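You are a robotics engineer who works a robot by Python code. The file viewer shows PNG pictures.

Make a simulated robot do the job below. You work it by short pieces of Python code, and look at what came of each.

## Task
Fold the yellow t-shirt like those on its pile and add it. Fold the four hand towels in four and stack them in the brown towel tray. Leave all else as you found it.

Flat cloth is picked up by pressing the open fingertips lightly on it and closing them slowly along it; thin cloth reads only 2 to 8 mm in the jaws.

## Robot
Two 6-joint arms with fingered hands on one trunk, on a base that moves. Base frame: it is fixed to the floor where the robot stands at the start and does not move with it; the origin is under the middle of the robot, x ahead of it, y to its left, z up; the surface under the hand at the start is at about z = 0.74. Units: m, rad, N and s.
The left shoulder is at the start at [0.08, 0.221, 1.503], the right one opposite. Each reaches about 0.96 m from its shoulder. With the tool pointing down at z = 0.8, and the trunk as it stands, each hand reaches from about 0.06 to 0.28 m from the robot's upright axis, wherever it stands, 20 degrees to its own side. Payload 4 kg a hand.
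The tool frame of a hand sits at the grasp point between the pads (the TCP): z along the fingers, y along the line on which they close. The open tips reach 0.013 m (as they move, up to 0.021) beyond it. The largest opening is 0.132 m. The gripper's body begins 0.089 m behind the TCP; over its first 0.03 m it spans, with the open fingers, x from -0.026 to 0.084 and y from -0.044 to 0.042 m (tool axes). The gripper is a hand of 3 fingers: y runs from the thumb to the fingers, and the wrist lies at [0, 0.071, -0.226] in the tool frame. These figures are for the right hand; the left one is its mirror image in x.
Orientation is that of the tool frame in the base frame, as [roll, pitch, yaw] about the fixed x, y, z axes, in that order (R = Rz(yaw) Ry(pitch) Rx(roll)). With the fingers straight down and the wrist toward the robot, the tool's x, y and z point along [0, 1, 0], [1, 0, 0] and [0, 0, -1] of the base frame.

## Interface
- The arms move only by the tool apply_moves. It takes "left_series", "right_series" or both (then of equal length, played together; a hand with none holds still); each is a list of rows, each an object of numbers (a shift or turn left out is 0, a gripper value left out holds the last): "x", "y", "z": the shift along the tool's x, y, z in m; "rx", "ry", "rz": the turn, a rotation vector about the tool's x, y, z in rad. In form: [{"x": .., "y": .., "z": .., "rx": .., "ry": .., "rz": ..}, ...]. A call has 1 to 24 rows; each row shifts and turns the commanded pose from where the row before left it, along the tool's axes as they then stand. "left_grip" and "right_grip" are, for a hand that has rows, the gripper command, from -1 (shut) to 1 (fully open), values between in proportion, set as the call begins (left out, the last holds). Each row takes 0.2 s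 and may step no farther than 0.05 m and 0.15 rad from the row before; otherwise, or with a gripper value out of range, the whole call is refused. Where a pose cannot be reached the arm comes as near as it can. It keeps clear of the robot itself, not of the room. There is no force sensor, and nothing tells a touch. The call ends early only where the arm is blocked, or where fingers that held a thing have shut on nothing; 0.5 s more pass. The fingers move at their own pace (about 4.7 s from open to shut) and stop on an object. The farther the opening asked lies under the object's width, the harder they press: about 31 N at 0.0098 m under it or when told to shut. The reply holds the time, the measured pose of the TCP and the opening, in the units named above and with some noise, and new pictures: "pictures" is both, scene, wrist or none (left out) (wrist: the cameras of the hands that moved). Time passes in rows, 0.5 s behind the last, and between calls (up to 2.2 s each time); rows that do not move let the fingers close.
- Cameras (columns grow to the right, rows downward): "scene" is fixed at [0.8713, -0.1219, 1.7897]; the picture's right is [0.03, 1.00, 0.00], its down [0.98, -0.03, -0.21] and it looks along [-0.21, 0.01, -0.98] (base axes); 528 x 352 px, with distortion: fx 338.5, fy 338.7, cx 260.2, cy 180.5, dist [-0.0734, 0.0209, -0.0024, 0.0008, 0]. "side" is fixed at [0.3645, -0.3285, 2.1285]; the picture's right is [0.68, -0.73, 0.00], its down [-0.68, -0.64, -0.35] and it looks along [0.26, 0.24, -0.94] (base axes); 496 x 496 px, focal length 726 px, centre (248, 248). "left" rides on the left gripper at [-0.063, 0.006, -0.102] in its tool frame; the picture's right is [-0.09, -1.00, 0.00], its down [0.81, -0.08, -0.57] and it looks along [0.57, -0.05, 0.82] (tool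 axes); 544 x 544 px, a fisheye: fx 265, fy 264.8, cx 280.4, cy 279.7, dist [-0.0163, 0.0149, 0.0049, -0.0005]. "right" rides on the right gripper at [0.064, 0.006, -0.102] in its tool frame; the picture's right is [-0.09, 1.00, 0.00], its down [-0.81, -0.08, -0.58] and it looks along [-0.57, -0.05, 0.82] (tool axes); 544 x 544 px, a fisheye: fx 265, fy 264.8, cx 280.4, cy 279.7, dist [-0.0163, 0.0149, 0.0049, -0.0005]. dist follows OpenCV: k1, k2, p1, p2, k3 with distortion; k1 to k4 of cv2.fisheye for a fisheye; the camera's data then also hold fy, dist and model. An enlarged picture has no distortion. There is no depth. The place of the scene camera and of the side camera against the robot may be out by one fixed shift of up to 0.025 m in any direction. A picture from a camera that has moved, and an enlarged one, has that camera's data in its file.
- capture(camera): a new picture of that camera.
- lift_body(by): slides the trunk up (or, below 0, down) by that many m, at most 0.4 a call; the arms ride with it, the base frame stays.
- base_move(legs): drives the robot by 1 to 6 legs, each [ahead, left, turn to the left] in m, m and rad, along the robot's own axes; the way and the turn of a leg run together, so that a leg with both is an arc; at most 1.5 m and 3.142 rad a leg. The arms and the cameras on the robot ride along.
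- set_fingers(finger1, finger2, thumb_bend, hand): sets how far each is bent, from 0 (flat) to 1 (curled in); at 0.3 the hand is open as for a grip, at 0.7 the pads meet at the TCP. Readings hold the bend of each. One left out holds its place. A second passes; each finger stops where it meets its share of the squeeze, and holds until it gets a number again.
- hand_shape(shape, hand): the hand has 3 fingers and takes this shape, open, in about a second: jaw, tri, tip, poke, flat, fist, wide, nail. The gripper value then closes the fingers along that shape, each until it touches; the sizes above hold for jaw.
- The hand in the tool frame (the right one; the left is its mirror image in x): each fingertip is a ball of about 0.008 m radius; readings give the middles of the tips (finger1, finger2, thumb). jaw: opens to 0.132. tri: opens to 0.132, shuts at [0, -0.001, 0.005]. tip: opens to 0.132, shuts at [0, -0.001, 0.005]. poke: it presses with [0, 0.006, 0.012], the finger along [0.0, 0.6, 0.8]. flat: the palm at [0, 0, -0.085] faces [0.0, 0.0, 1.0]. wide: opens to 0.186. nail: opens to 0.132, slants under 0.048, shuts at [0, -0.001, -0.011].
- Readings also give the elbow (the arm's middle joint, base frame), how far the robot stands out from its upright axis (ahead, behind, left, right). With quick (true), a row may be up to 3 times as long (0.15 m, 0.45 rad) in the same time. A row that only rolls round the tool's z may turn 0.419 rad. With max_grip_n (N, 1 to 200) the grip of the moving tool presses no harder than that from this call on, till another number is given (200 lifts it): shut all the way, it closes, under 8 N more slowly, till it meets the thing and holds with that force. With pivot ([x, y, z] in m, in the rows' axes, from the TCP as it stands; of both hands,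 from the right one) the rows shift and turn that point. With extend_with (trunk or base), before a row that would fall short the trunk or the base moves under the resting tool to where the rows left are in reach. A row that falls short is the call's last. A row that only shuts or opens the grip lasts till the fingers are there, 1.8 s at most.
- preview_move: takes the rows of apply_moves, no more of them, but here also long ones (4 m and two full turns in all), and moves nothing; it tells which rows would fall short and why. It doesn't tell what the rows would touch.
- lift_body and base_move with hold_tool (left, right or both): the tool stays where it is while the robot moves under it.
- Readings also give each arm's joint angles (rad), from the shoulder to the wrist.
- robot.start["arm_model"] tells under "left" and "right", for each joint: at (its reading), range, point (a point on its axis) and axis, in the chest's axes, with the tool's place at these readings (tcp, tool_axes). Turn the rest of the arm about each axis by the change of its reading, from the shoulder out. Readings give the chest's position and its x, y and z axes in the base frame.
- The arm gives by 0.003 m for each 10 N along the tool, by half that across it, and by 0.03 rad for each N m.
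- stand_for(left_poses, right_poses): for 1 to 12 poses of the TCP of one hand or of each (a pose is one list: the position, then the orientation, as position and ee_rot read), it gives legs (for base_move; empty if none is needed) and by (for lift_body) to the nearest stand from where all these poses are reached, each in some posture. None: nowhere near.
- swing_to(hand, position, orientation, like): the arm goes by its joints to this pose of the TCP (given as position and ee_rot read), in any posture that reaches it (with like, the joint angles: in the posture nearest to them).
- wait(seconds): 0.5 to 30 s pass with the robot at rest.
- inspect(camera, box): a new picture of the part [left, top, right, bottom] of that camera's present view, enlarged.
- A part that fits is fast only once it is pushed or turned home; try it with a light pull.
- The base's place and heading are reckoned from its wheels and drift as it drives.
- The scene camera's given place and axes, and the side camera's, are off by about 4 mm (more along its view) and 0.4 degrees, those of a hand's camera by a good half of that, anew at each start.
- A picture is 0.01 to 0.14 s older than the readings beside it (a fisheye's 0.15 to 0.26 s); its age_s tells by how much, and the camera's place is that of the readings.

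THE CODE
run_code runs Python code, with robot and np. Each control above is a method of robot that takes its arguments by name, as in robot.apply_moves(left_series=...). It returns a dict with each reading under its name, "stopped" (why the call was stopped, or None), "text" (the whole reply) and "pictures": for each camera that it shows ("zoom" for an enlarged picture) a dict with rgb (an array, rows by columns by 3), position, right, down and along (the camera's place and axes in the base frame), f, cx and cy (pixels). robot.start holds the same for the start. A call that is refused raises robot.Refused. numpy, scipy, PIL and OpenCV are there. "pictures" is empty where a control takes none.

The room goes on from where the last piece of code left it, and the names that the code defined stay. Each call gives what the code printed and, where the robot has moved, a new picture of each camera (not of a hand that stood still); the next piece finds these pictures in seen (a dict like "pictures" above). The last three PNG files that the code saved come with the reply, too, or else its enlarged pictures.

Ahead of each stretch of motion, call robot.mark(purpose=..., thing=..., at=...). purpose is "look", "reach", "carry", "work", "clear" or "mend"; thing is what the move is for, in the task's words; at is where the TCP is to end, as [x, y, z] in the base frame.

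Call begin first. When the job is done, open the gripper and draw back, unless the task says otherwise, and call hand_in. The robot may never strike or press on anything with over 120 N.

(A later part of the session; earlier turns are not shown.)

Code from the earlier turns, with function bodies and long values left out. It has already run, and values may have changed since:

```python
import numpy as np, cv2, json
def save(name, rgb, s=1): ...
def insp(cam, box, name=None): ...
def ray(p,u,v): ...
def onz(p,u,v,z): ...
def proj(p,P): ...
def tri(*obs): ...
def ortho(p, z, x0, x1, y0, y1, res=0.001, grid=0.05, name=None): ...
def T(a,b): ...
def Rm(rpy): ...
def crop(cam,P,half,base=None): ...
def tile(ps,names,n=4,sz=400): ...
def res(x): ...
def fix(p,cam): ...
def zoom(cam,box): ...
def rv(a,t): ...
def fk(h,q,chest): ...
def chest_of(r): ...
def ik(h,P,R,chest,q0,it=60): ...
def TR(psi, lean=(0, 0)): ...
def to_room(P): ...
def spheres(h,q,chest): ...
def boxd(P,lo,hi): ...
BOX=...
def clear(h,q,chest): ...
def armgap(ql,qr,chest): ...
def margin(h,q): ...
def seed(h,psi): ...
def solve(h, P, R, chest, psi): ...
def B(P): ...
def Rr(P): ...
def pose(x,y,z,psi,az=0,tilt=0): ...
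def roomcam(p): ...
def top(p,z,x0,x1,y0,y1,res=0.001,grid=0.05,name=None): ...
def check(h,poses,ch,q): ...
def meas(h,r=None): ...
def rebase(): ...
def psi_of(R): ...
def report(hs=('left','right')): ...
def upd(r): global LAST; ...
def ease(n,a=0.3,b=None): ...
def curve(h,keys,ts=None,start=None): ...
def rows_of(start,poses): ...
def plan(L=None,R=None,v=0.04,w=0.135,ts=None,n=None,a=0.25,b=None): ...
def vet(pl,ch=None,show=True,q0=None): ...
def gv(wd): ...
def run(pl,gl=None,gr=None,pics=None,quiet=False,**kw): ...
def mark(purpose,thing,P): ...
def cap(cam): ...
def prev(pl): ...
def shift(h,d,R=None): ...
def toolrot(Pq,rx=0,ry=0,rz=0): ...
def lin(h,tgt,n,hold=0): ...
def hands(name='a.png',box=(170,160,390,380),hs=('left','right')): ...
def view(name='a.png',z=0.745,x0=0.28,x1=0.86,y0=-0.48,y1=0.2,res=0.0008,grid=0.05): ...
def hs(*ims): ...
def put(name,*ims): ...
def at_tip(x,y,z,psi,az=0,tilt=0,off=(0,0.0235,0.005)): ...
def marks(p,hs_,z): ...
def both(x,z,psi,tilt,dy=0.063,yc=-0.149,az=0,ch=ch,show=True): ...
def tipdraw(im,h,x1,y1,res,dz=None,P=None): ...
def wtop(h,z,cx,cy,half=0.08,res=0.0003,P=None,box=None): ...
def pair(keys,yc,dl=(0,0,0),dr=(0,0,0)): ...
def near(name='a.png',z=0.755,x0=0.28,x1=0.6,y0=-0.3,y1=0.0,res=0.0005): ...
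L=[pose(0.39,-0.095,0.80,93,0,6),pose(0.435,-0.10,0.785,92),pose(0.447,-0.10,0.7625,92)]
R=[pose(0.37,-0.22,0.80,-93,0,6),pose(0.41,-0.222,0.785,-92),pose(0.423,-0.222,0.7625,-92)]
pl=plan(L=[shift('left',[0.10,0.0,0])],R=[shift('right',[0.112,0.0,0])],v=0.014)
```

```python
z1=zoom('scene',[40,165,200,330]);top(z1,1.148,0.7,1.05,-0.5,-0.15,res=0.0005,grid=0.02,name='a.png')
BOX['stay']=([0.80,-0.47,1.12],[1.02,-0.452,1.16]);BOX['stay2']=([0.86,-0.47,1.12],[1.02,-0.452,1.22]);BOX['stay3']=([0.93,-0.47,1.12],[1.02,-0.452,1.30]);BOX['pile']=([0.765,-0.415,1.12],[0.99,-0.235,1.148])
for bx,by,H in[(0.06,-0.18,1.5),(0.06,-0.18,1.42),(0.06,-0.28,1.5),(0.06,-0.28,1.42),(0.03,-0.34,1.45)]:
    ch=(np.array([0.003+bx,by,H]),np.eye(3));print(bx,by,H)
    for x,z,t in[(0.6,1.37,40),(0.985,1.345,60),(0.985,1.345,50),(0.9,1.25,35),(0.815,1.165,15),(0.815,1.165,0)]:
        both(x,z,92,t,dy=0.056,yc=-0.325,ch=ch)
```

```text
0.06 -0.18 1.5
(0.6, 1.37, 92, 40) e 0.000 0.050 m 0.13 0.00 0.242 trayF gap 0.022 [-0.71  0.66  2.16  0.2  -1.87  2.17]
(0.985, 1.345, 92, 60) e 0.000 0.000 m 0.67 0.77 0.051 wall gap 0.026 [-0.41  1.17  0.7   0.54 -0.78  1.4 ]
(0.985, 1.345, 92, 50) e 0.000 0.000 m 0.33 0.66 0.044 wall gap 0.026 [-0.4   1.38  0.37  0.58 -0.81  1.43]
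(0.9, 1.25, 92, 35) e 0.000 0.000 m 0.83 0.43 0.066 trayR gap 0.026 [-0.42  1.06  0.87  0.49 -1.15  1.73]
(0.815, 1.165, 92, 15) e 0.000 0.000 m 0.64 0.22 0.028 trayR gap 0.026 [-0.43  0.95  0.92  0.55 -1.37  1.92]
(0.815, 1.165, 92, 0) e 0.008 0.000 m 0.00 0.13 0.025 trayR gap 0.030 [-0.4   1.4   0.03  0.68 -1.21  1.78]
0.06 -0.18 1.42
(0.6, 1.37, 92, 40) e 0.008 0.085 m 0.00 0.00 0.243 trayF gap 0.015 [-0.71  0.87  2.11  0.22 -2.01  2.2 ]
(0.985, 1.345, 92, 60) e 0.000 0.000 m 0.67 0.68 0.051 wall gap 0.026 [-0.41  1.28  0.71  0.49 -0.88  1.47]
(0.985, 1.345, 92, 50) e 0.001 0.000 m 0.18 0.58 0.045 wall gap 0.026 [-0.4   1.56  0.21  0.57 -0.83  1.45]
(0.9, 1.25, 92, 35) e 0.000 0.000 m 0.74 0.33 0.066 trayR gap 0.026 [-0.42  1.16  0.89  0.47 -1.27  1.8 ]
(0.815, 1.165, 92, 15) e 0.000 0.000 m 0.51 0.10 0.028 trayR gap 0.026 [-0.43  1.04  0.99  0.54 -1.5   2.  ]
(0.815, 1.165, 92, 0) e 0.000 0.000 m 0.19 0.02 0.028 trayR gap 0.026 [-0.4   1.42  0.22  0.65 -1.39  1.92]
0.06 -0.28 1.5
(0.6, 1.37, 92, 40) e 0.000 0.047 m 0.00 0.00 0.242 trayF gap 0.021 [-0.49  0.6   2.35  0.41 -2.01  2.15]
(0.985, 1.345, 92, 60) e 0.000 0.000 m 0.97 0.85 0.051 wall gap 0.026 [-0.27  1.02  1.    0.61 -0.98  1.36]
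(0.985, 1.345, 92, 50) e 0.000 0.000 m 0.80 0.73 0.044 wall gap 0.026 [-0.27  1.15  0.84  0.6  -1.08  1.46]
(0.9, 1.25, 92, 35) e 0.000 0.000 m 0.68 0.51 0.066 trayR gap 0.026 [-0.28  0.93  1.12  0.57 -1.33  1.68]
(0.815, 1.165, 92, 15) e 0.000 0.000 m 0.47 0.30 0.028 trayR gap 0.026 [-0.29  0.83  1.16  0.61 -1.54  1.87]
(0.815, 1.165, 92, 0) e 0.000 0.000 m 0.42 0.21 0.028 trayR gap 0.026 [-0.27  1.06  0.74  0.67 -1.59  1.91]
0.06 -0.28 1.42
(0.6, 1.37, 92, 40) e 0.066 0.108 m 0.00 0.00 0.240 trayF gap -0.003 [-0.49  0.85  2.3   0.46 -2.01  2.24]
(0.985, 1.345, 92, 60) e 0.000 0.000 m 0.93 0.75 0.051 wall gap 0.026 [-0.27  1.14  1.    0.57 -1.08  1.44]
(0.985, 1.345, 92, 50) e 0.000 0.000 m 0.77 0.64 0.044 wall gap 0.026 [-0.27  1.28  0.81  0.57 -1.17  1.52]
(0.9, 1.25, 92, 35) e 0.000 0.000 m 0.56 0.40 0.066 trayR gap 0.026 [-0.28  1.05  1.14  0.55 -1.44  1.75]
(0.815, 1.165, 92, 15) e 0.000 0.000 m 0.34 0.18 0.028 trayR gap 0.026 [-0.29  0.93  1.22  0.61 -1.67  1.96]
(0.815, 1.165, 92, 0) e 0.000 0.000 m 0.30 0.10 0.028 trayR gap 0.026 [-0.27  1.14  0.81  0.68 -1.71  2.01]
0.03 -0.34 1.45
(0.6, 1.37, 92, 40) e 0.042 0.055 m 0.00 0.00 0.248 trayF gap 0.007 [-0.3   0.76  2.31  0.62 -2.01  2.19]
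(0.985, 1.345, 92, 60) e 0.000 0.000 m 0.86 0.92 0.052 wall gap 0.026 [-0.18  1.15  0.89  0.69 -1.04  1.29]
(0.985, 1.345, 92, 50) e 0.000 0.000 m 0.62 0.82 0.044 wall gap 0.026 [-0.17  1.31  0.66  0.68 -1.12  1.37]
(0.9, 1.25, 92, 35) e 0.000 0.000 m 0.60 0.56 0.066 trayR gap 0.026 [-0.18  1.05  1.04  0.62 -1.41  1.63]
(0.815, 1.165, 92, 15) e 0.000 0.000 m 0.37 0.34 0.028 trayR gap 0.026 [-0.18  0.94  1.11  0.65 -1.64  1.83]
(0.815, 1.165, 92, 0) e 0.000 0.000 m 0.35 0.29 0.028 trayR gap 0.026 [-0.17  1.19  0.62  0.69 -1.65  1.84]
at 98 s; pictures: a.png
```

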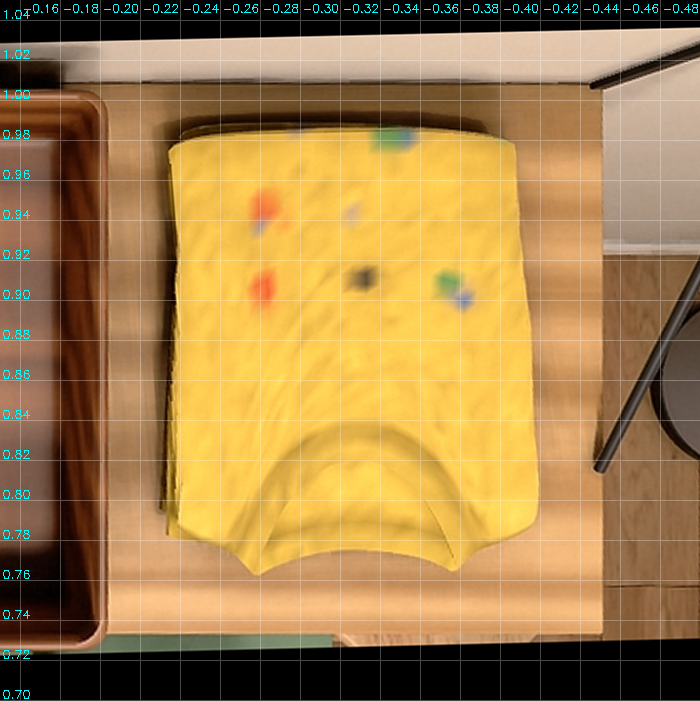

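```python
mark('reach','yellow t-shirt',pose(0.422,-0.102,0.76,138))
L=[pose(0.54,-0.09,0.79,98),pose(0.47,-0.09,0.80,125),pose(0.424,-0.10,0.785,138)]
R=[pose(0.527,-0.232,0.79,-98),pose(0.46,-0.232,0.80,-125),pose(0.418,-0.221,0.785,-138)]
pl=plan(L=L,R=R,v=0.035,b=0.35);vet(pl);prev(pl)
run(pl,gl=0.038,gr=0.038)
put('a.png',wtop('left',0.752,0.42,-0.10),wtop('right',0.752,0.42,-0.22));hands('b.png',box=(130,130,430,430))
```

```text
left N 9 maxerr 0.000@8 margin 0.27@8 clear 0.063 table @0 q [-0.37 -0.16  2.06  0.27 -1.25  2.73]
right N 9 maxerr 0.000@8 margin 0.16@8 clear 0.063 table @0 q [-0.39 -0.21  2.1   0.2  -1.22  2.85]
armgap 0.037@8
every row is in reach
left fingertips at the last pose, as now bent (base frame): [[0.417, -0.102, 0.779], [0.4, -0.119, 0.779], [0.431, -0.132, 0.78]]
right fingertips at the last pose, as now bent (base frame): [[0.405, -0.258, 0.78], [0.39, -0.239, 0.779], [0.417, -0.232, 0.78]]
left [ 0.4251 -0.0995  0.784 ] psi 138 err mm [ 1.1  0.5 -1. ] rot [-0.001  0.003  0.003] w 0.0377 [0.58, 0.58, 0.58] tipz [0.7788 0.7793 0.7792]
right [ 0.4175 -0.2209  0.7846] psi -138 err mm [-0.5  0.1 -0.4] rot [-0.004  0.005 -0.   ] w 0.0379 [0.59, 0.59, 0.58] tipz [0.7793 0.7799 0.7807]
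t 101.1 chest [0.0014, -0.1796, 1.3133] stopped None
at 101 s; pictures: scene, right, left, side, a.png, b.png
```

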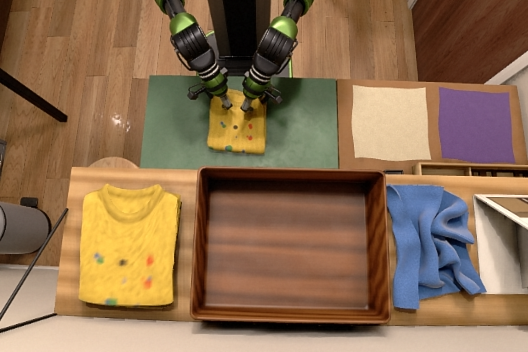

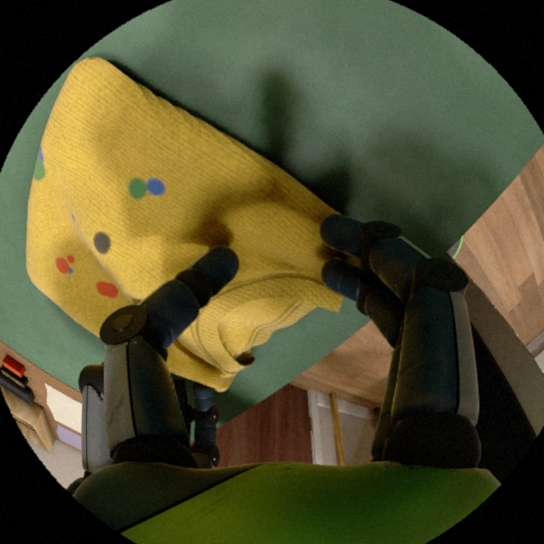

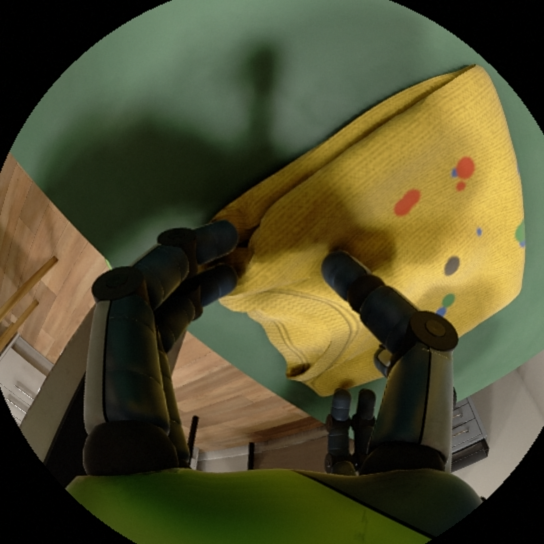

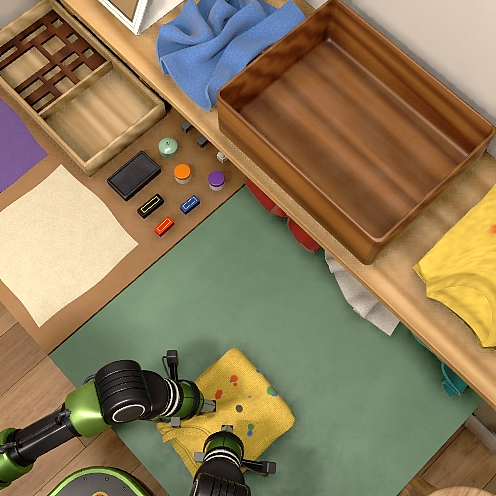

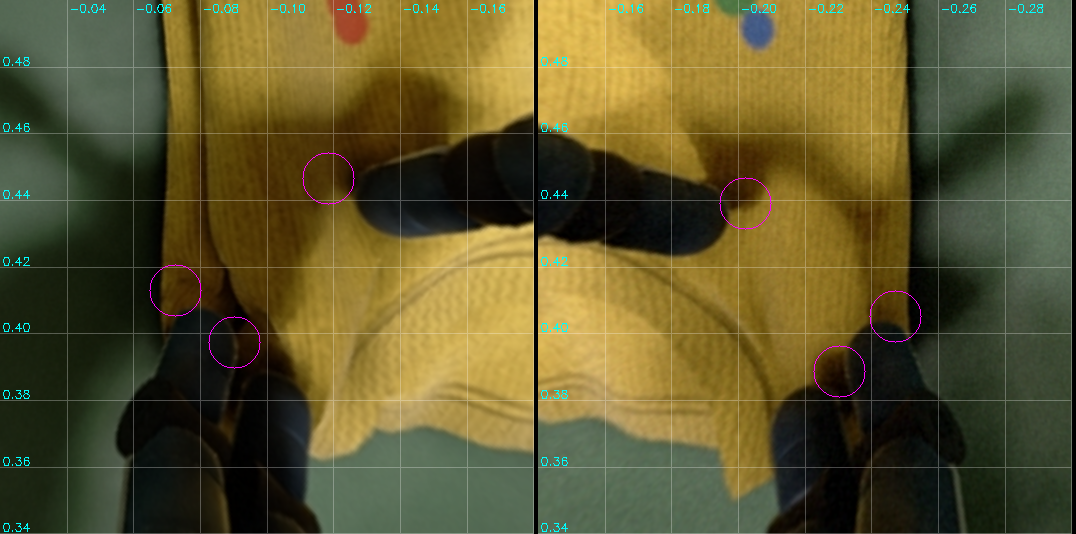

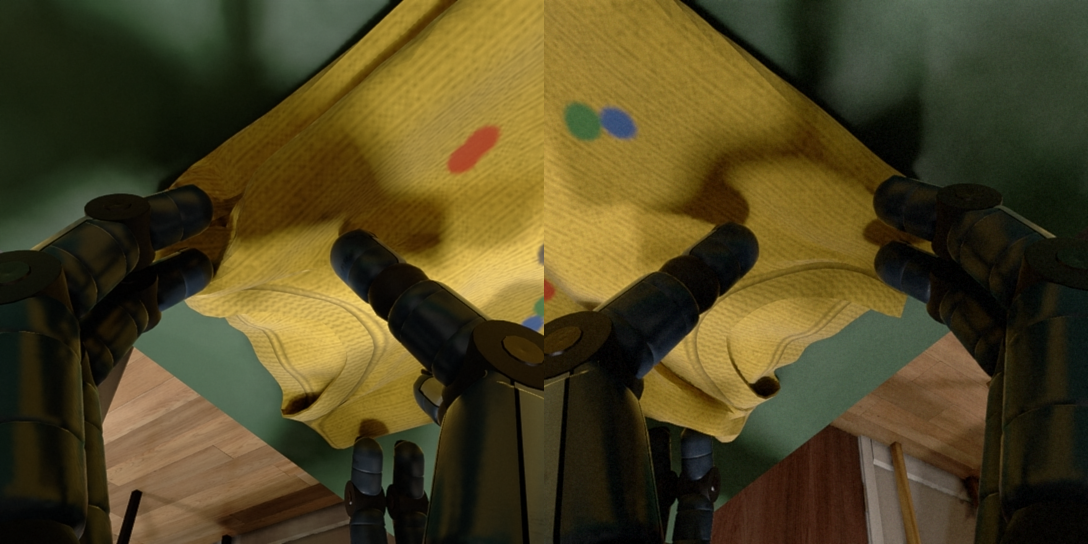

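```python
pl=plan(L=[toolrot(pose(0.424,-0.103,0.7575,138),rx=-0.015)],R=[toolrot(pose(0.421,-0.22,0.7575,-138),rx=-0.015)],v=0.01,a=0.2,b=0.5)
run(pl,pics='wrist')
mark('reach','yellow t-shirt',pose(0.432,-0.11,0.757,138))
kl=[toolrot(pose(0.431,-0.109,0.757,138),rx=-0.015),pose(0.432,-0.11,0.7565,138,-90,5)]
kr=[toolrot(pose(0.428,-0.214,0.757,-138),rx=-0.015),pose(0.429,-0.213,0.7565,-138,90,5)]
s=np.array([0.25,0.5,0.6,0.7,0.85,1,1,1])
pl={'left':curve('left',kl,[1,2])(s),'right':curve('right',kr,[1,2])(s)};vet(pl)
run(pl,gl=0,gr=0);hands('b.png')
mark('carry','yellow t-shirt',pose(0.815,-0.27,1.165,130))
pl=plan(L=[pose(0.45,-0.11,0.805,134,-70,8)],R=[pose(0.448,-0.213,0.805,-134,70,8)],v=0.015);vet(pl);run(pl)
hands('a.png',box=(110,110,450,450))
```

```text
left [ 0.4254 -0.1024  0.7616] psi 138 err mm [1.4 0.6 4.1] rot [-0.005  0.002  0.001] w 0.0383 [0.58, 0.58, 0.59] tipz [0.7567 0.7572 0.7577]
right [ 0.4206 -0.219   0.7612] psi -138 err mm [-0.4  1.   3.7] rot [ 0.    -0.003  0.001] w 0.037 [0.59, 0.58, 0.59] tipz [0.7561 0.7566 0.7577]
t 102.7 chest [-0.0006, -0.1794, 1.3136] stopped None
left N 8 maxerr 0.000@0 margin 0.27@1 clear 0.046 table @5 q [-0.33 -0.16  1.95  0.39 -1.14  2.67]
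right N 8 maxerr 0.000@0 margin 0.16@1 clear 0.046 table @5 q [-0.34 -0.2   1.99  0.32 -1.1   2.78]
armgap 0.019@1
left [ 0.4339 -0.1094  0.7602] psi 138 err mm [1.9 0.6 3.7] rot [ 0.001 -0.002  0.001] w 0.0051 [0.69, 0.67, 0.72] tipz [0.753  0.7595 0.7579]
right [ 0.4283 -0.2124  0.7598] psi -138 err mm [-0.7  0.6  3.3] rot [-0.001  0.     0.003] w 0.0035 [0.71, 0.7, 0.68] tipz [0.7537 0.7547 0.7569]
t 105.1 chest [-0.0002, -0.1798, 1.3132] stopped None
left N 5 maxerr 0.000@4 margin 0.34@0 clear 0.051 table @0 q [-0.29 -0.12  2.04  0.47 -1.24  2.6 ]
right N 5 maxerr 0.000@0 margin 0.23@0 clear 0.051 table @0 q [-0.29 -0.17  2.08  0.41 -1.19  2.69]
armgap 0.038@0
left [ 0.4515 -0.1098  0.8041] psi 135 err mm [ 1.5  0.2 -0.9] rot [0.001 0.005 0.006] w 0.0032 [0.68, 0.68, 0.72] tipz [0.795  0.8025 0.8031]
right [ 0.4474 -0.2126  0.8043] psi -134 err mm [-0.6  0.4 -0.7] rot [-0.005  0.002 -0.004] w 0.0047 [0.71, 0.71, 0.68] tipz [0.7984 0.7997 0.8033]
t 107.4 chest [0.0016, -0.1798, 1.3133] stopped None
at 108 s; pictures: scene, right, left, side, b.png, a.png
```

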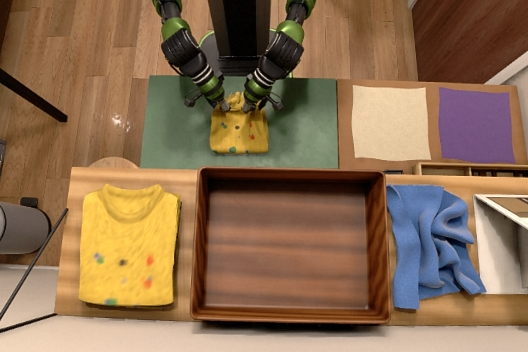

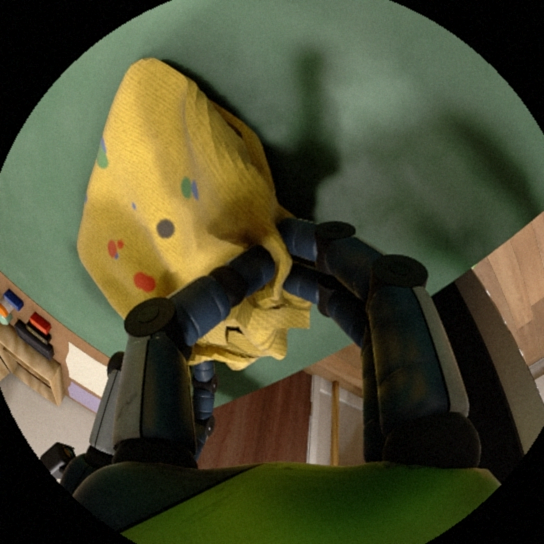

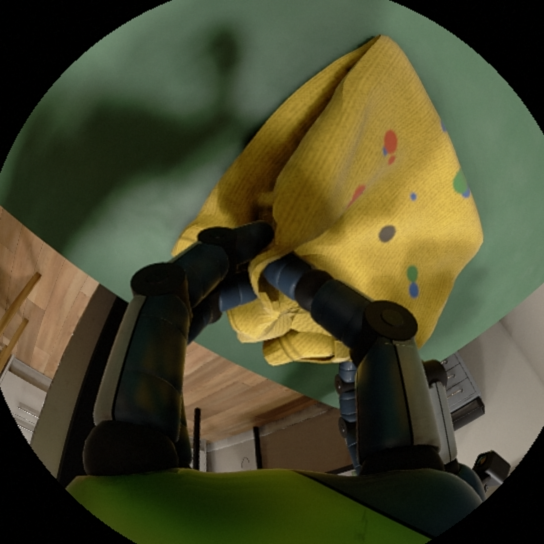

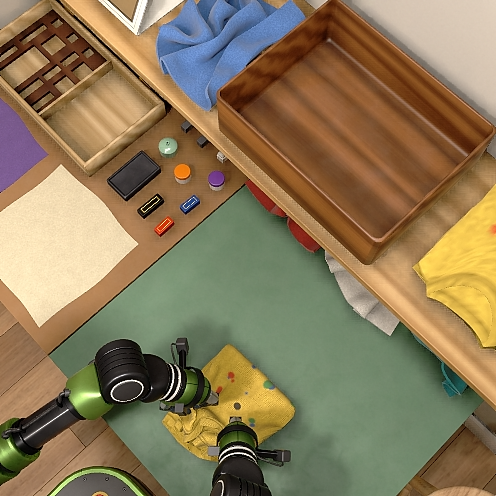

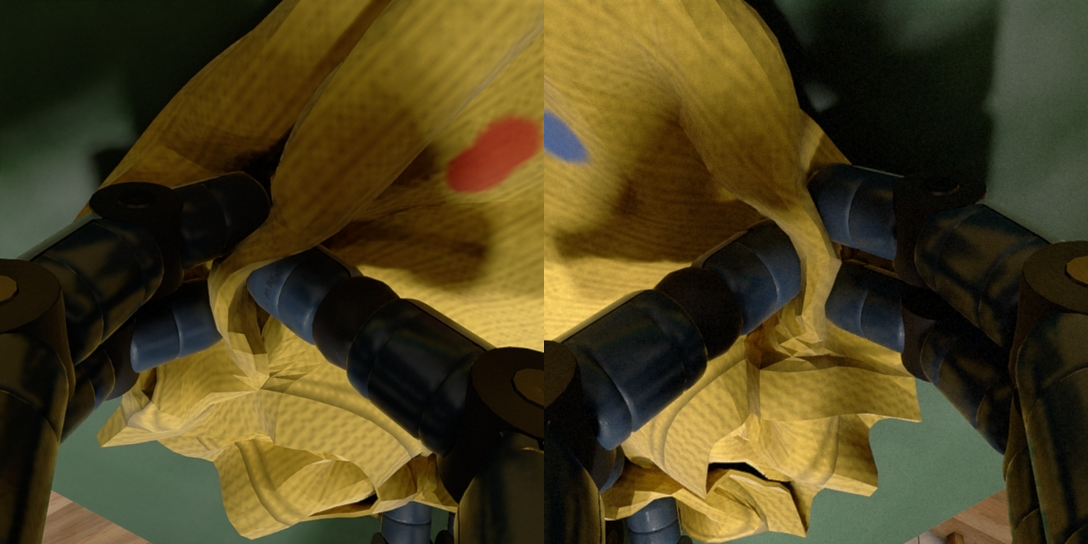

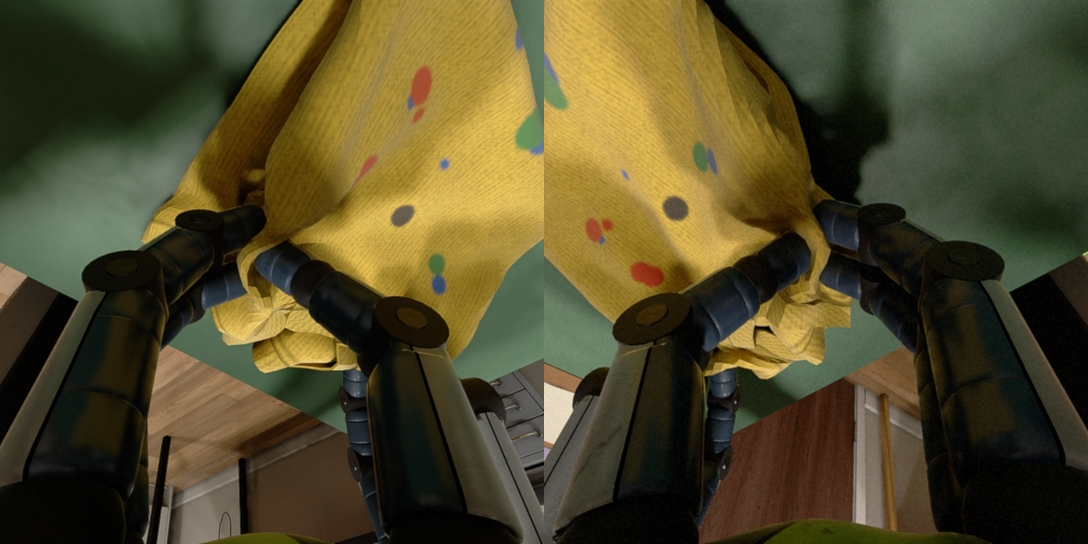

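```python
zs,zc=near('a.png',z=0.746,x0=0.32,x1=0.62,y0=-0.3,y1=-0.02)
put('b.png',top(cap('left'),0.746,0.32,0.62,-0.3,-0.02,0.0005),top(cap('right'),0.746,0.32,0.62,-0.3,-0.02,0.0005))
print(Rr(cap('left')['position']),Rr(cap('right')['position']))
put('c.png',insp('left',(150,140,310,300))['rgb'],insp('right',(230,130,390,290))['rgb'])
```

```text
[ 0.4883 -0.0487  0.9011] [ 0.4843 -0.2738  0.9008]
at 110 s; pictures: a.png, b.png, c.png
```

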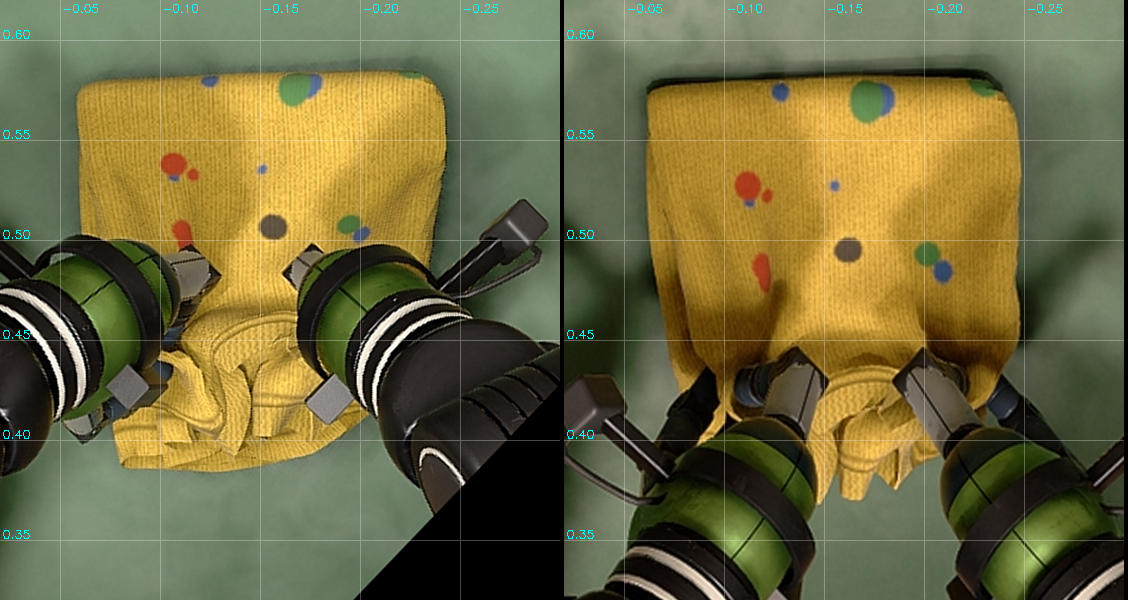

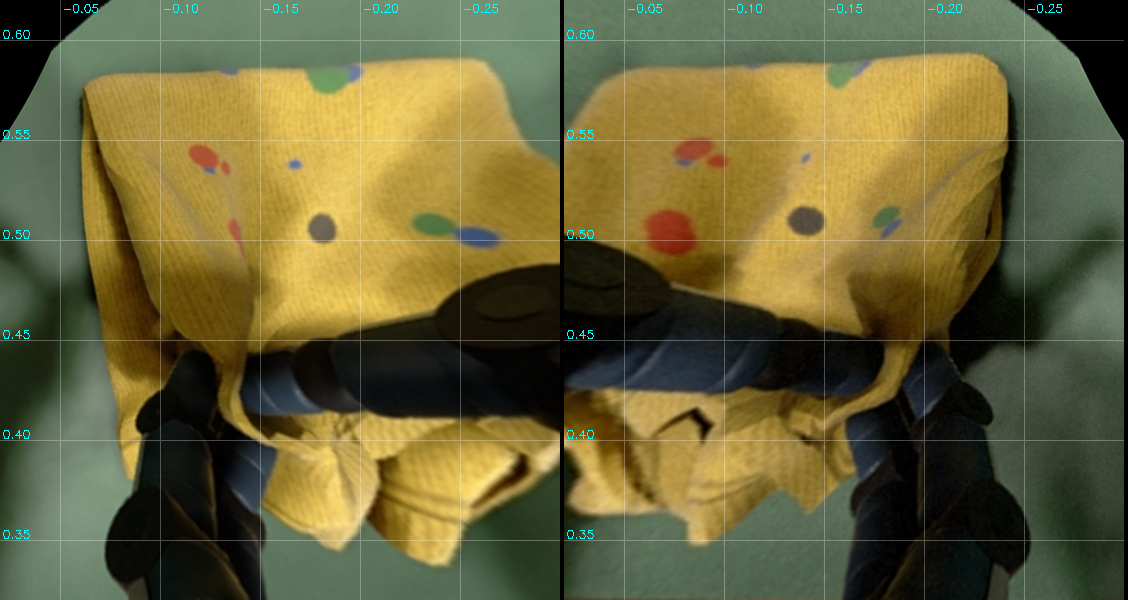

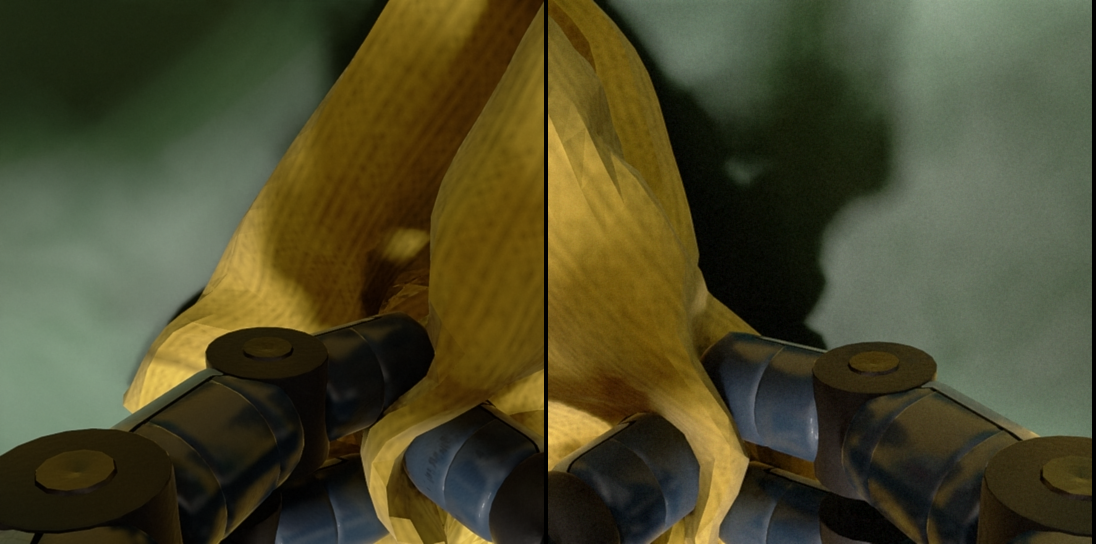

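```python
mark('mend','yellow t-shirt',pose(0.424,-0.103,0.76,138))
pl=plan(L=[pose(0.432,-0.11,0.759,138,-90,5)],R=[pose(0.429,-0.213,0.759,-138,90,5)],v=0.015,b=0.5);run(pl,quiet=True)
kl=[toolrot(pose(0.422,-0.101,0.7595,138),rx=-0.015)];kr=[toolrot(pose(0.419,-0.222,0.7595,-138),rx=-0.015)]
s=np.array([0.3,0.55,0.75,0.9,1,1,1])
pl={'left':curve('left',kl)(s),'right':curve('right',kr)(s)}
run(pl,gl=0.042,gr=0.042)
zs,zc=near('a.png',z=0.75,x0=0.32,x1=0.62,y0=-0.3,y1=-0.02);hands('b.png',box=(110,110,450,450))
```

```text
left [ 0.4231 -0.1004  0.7592] psi 138 err mm [ 1.1  0.6 -0.3] rot [-0.001  0.002  0.008] w 0.0189 [0.67, 0.69, 0.65] tipz [0.7565 0.757  0.7585]
right [ 0.4196 -0.2203  0.7614] psi -138 err mm [0.6 1.7 1.9] rot [ 0.007 -0.005 -0.   ] w 0.0448 [0.57, 0.57, 0.56] tipz [0.7563 0.7564 0.7566]
t 113.4 chest [0.0006, -0.1795, 1.3134] stopped None
at 115 s; pictures: scene, right, left, side, a.png, b.png
```

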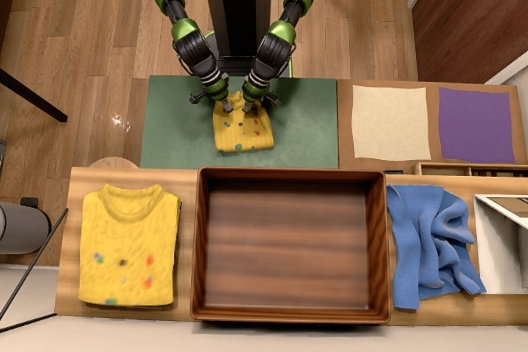

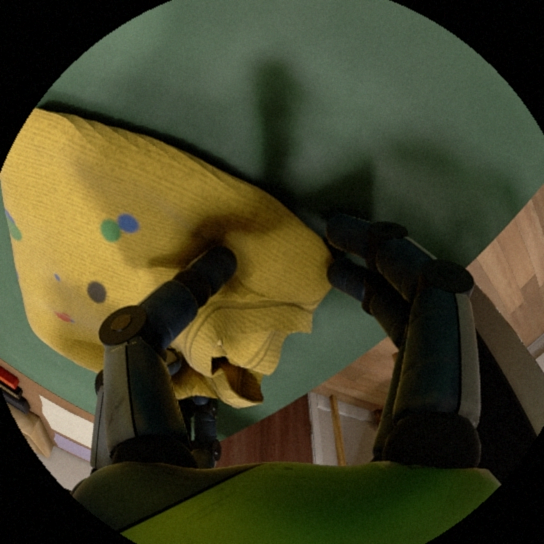

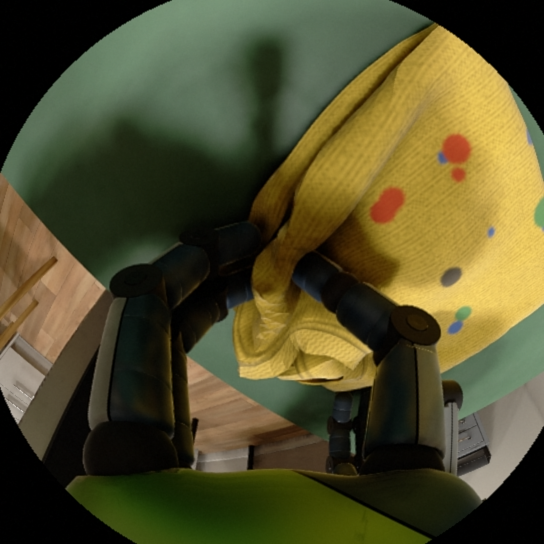

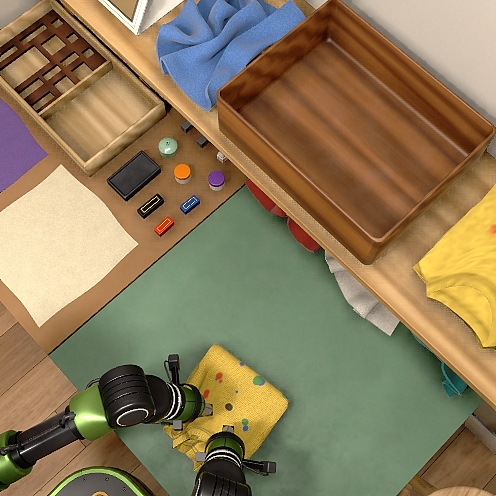

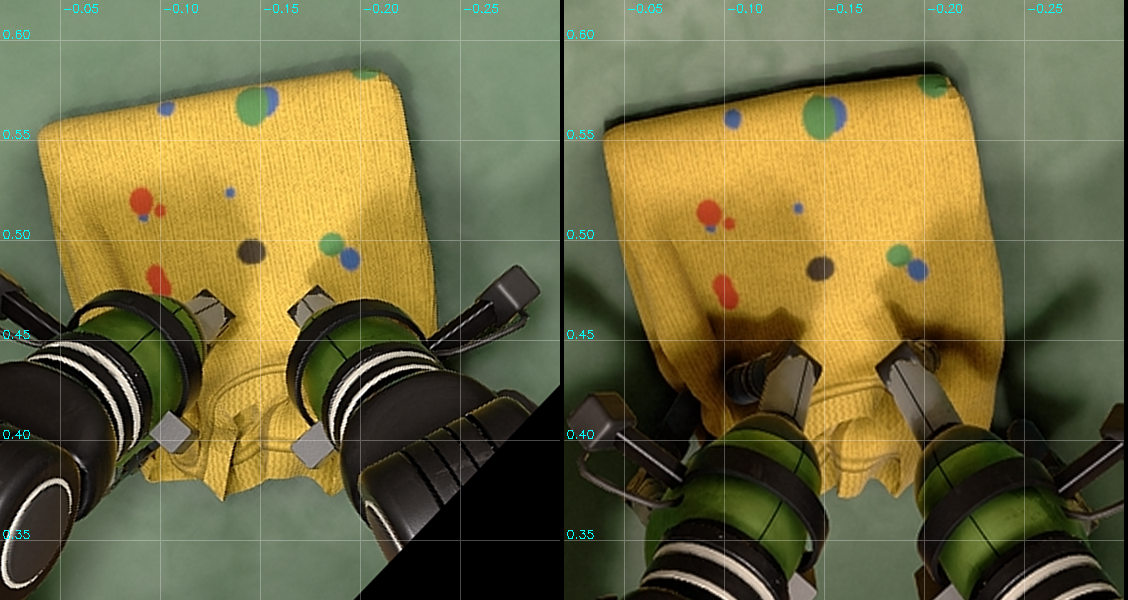

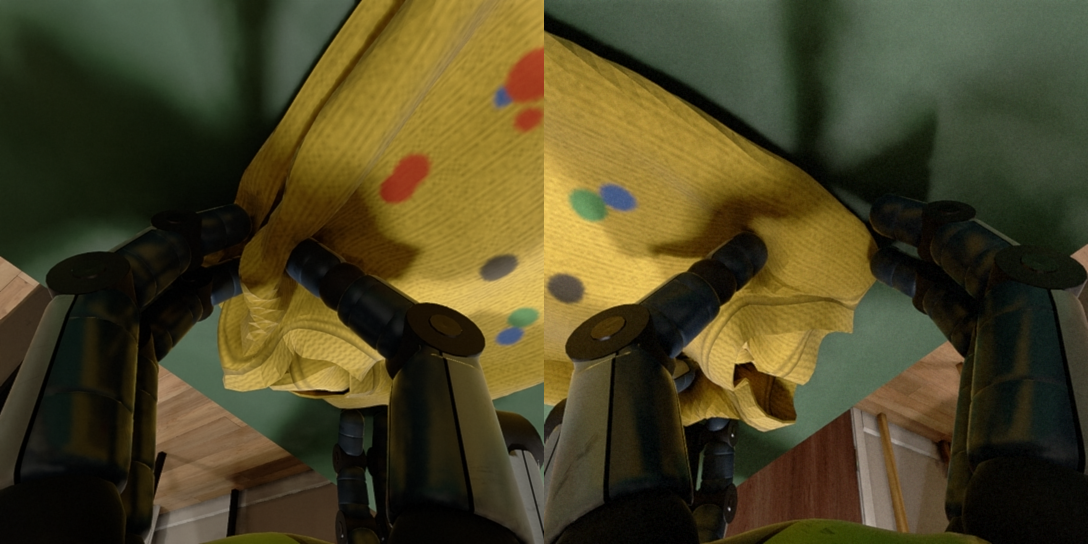

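```python
r=robot.capture(camera='left');print(r['text'])
L=[pose(0.423,-0.095,0.78,135),pose(0.43,-0.08,0.80,110)];R=[pose(0.419,-0.226,0.78,-135),pose(0.425,-0.235,0.80,-110)]
pl=plan(L=L,R=R,v=0.03);vet(pl)
run(pl,gl=0.03,gr=0.03)
zs,zc=near('a.png',z=0.753,x0=0.32,x1=0.62,y0=-0.3,y1=-0.02);hands('b.png',box=(110,110,450,450))
```

```text
taken
left N 5 maxerr 0.000@1 margin 0.34@0 clear 0.069 table @0 q [-0.23 -0.09  2.03  0.59 -1.55  2.21]
right N 5 maxerr 0.000@1 margin 0.23@0 clear 0.070 table @0 q [-0.25 -0.14  2.08  0.54 -1.49  2.3 ]
armgap 0.046@0
left [ 0.4313 -0.0794  0.7991] psi 110 err mm [ 1.3  0.6 -0.9] rot [ 0.001 -0.002  0.005] w 0.0303 [0.61, 0.61, 0.61] tipz [0.7946 0.7941 0.7946]
right [ 0.4249 -0.2346  0.7993] psi -110 err mm [-0.1  0.4 -0.7] rot [-0.006  0.002  0.001] w 0.0293 [0.61, 0.61, 0.61] tipz [0.794  0.7938 0.7953]
t 116.3 chest [0.0017, -0.1797, 1.3133] stopped None
at 116 s; pictures: scene, right, left, side, a.png, b.png
```

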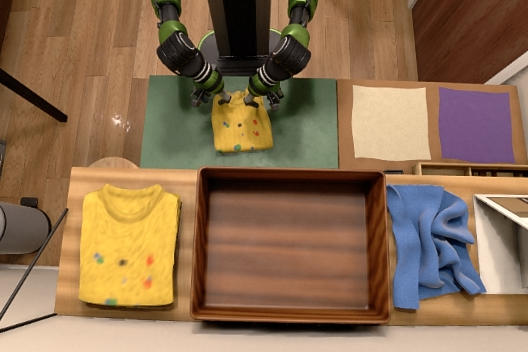

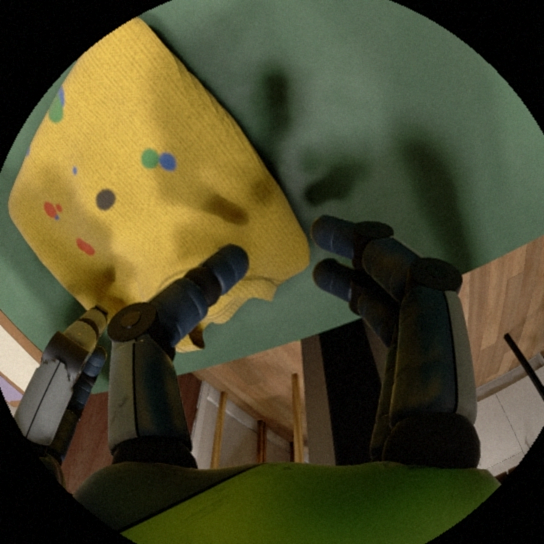

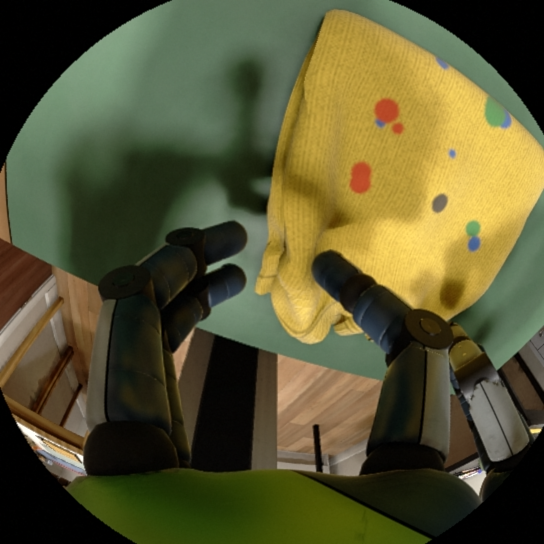

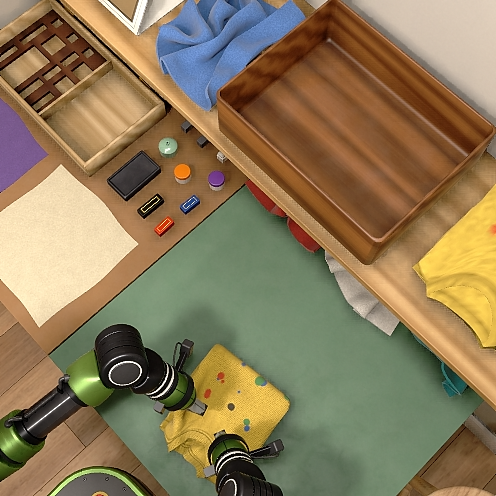

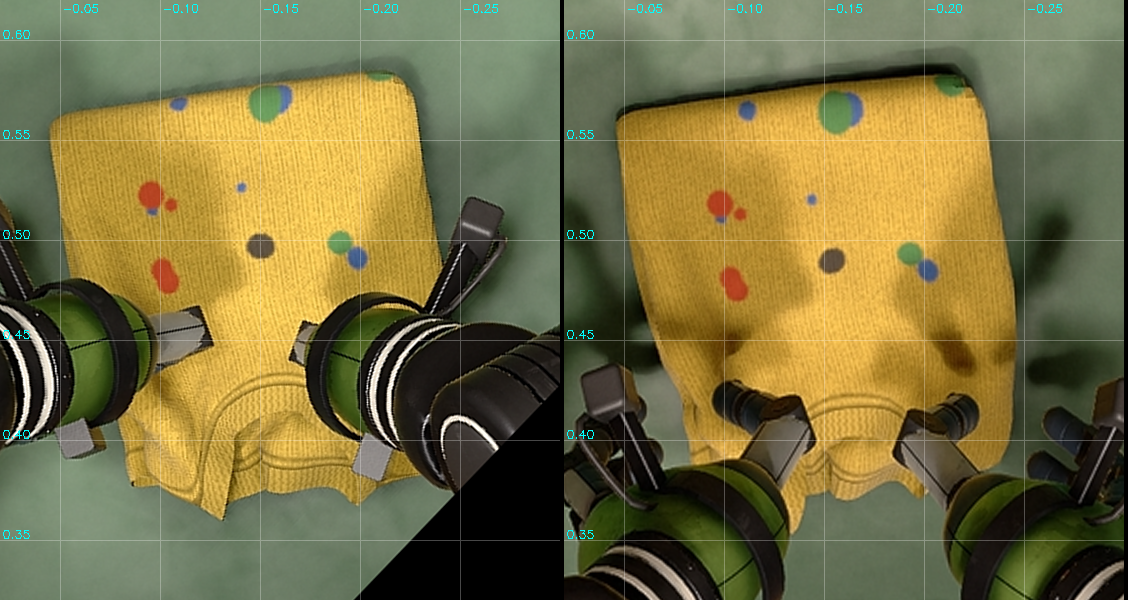

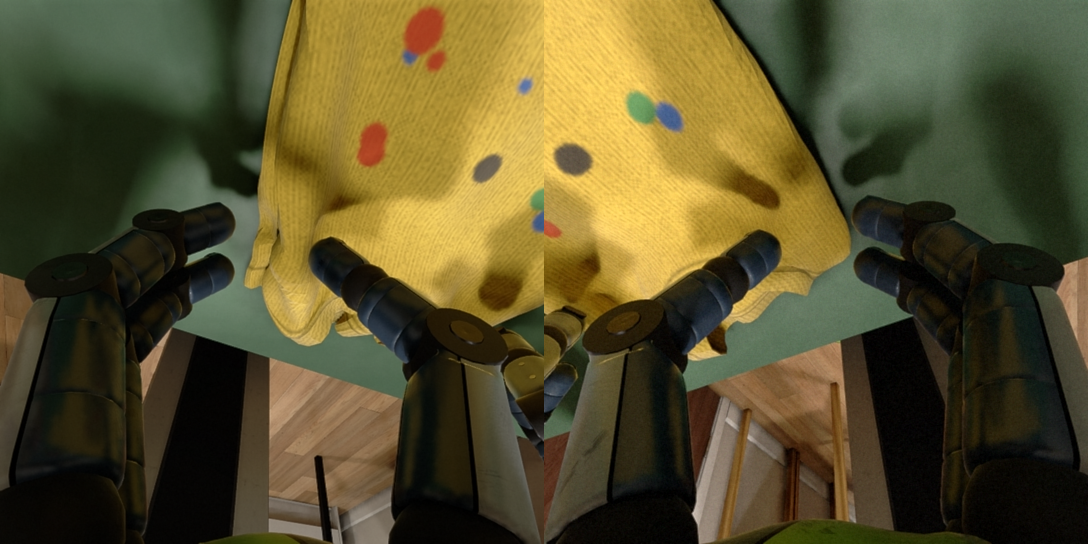

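```python
off=(0,0.0235,0.005)
L=[at_tip(0.402,-0.088,0.78,95,-90,10),at_tip(0.398,-0.09,0.7545,95,-90,10)];R=[at_tip(0.412,-0.235,0.78,-95,90,10),at_tip(0.41,-0.233,0.7545,-95,90,10)]
pl=plan(L=L,R=R,v=0.02,b=0.5);vet(pl);run(pl)
L=[at_tip(0.385,-0.066,0.7545,92,-90,10),at_tip(0.34,-0.066,0.7545,90,-90,10)];R=[at_tip(0.39,-0.234,0.7545,-95,90,10),at_tip(0.337,-0.234,0.7545,-95,90,10)]
pl=plan(L=L,R=R,v=0.014,ts=[1,2.3]);vet(pl);run(pl)
zs,zc=near('a.png',z=0.753,x0=0.25,x1=0.55,y0=-0.3,y1=-0.02);hands('b.png',box=(110,110,450,450))
```

```text
left N 5 maxerr 0.000@4 margin 0.42@2 clear 0.049 table @4 q [-0.2  -0.15  1.94  0.84 -1.54  1.9 ]
right N 5 maxerr 0.000@4 margin 0.48@2 clear 0.049 table @4 q [-0.19 -0.17  1.95  0.82 -1.48  1.96]
armgap 0.036@4
left [ 0.4011 -0.1109  0.763 ] psi 95 err mm [ 1.1  1.3 -0.5] rot [-0.007 -0.006  0.004] w 0.0279 [0.61, 0.61, 0.62] tipz [0.7543 0.7541 0.7622]
right [ 0.4119 -0.2118  0.7631] psi -95 err mm [-0.1 -1.  -0.4] rot [ 0.003  0.002 -0.001] w 0.0289 [0.61, 0.61, 0.62] tipz [0.7533 0.7536 0.7633]
t 117.9 chest [0.0013, -0.1797, 1.3134] stopped None
left N 10 maxerr 0.000@7 margin 0.38@6 clear 0.049 table @2 q [-0.15 -0.31  2.07  0.87 -1.62  1.78]
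right N 10 maxerr 0.000@5 margin 0.46@9 clear 0.049 table @6 q [-0.26 -0.36  2.11  0.81 -1.41  1.98]
armgap 0.037@0
left [ 0.3417 -0.0875  0.7626] psi 90 err mm [ 1.7  0.7 -0.9] rot [-0.    -0.     0.002] w 0.0313 [0.61, 0.61, 0.6] tipz [0.7542 0.7537 0.7628]
right [ 0.3393 -0.2119  0.7631] psi -95 err mm [ 0.3 -0.1 -0.4] rot [-0.004 -0.001 -0.001] w 0.0307 [0.61, 0.61, 0.6] tipz [0.7535 0.7537 0.763 ]
t 120.3 chest [0.0008, -0.1797, 1.3133] stopped None
at 121 s; pictures: scene, right, left, side, a.png, b.png
```

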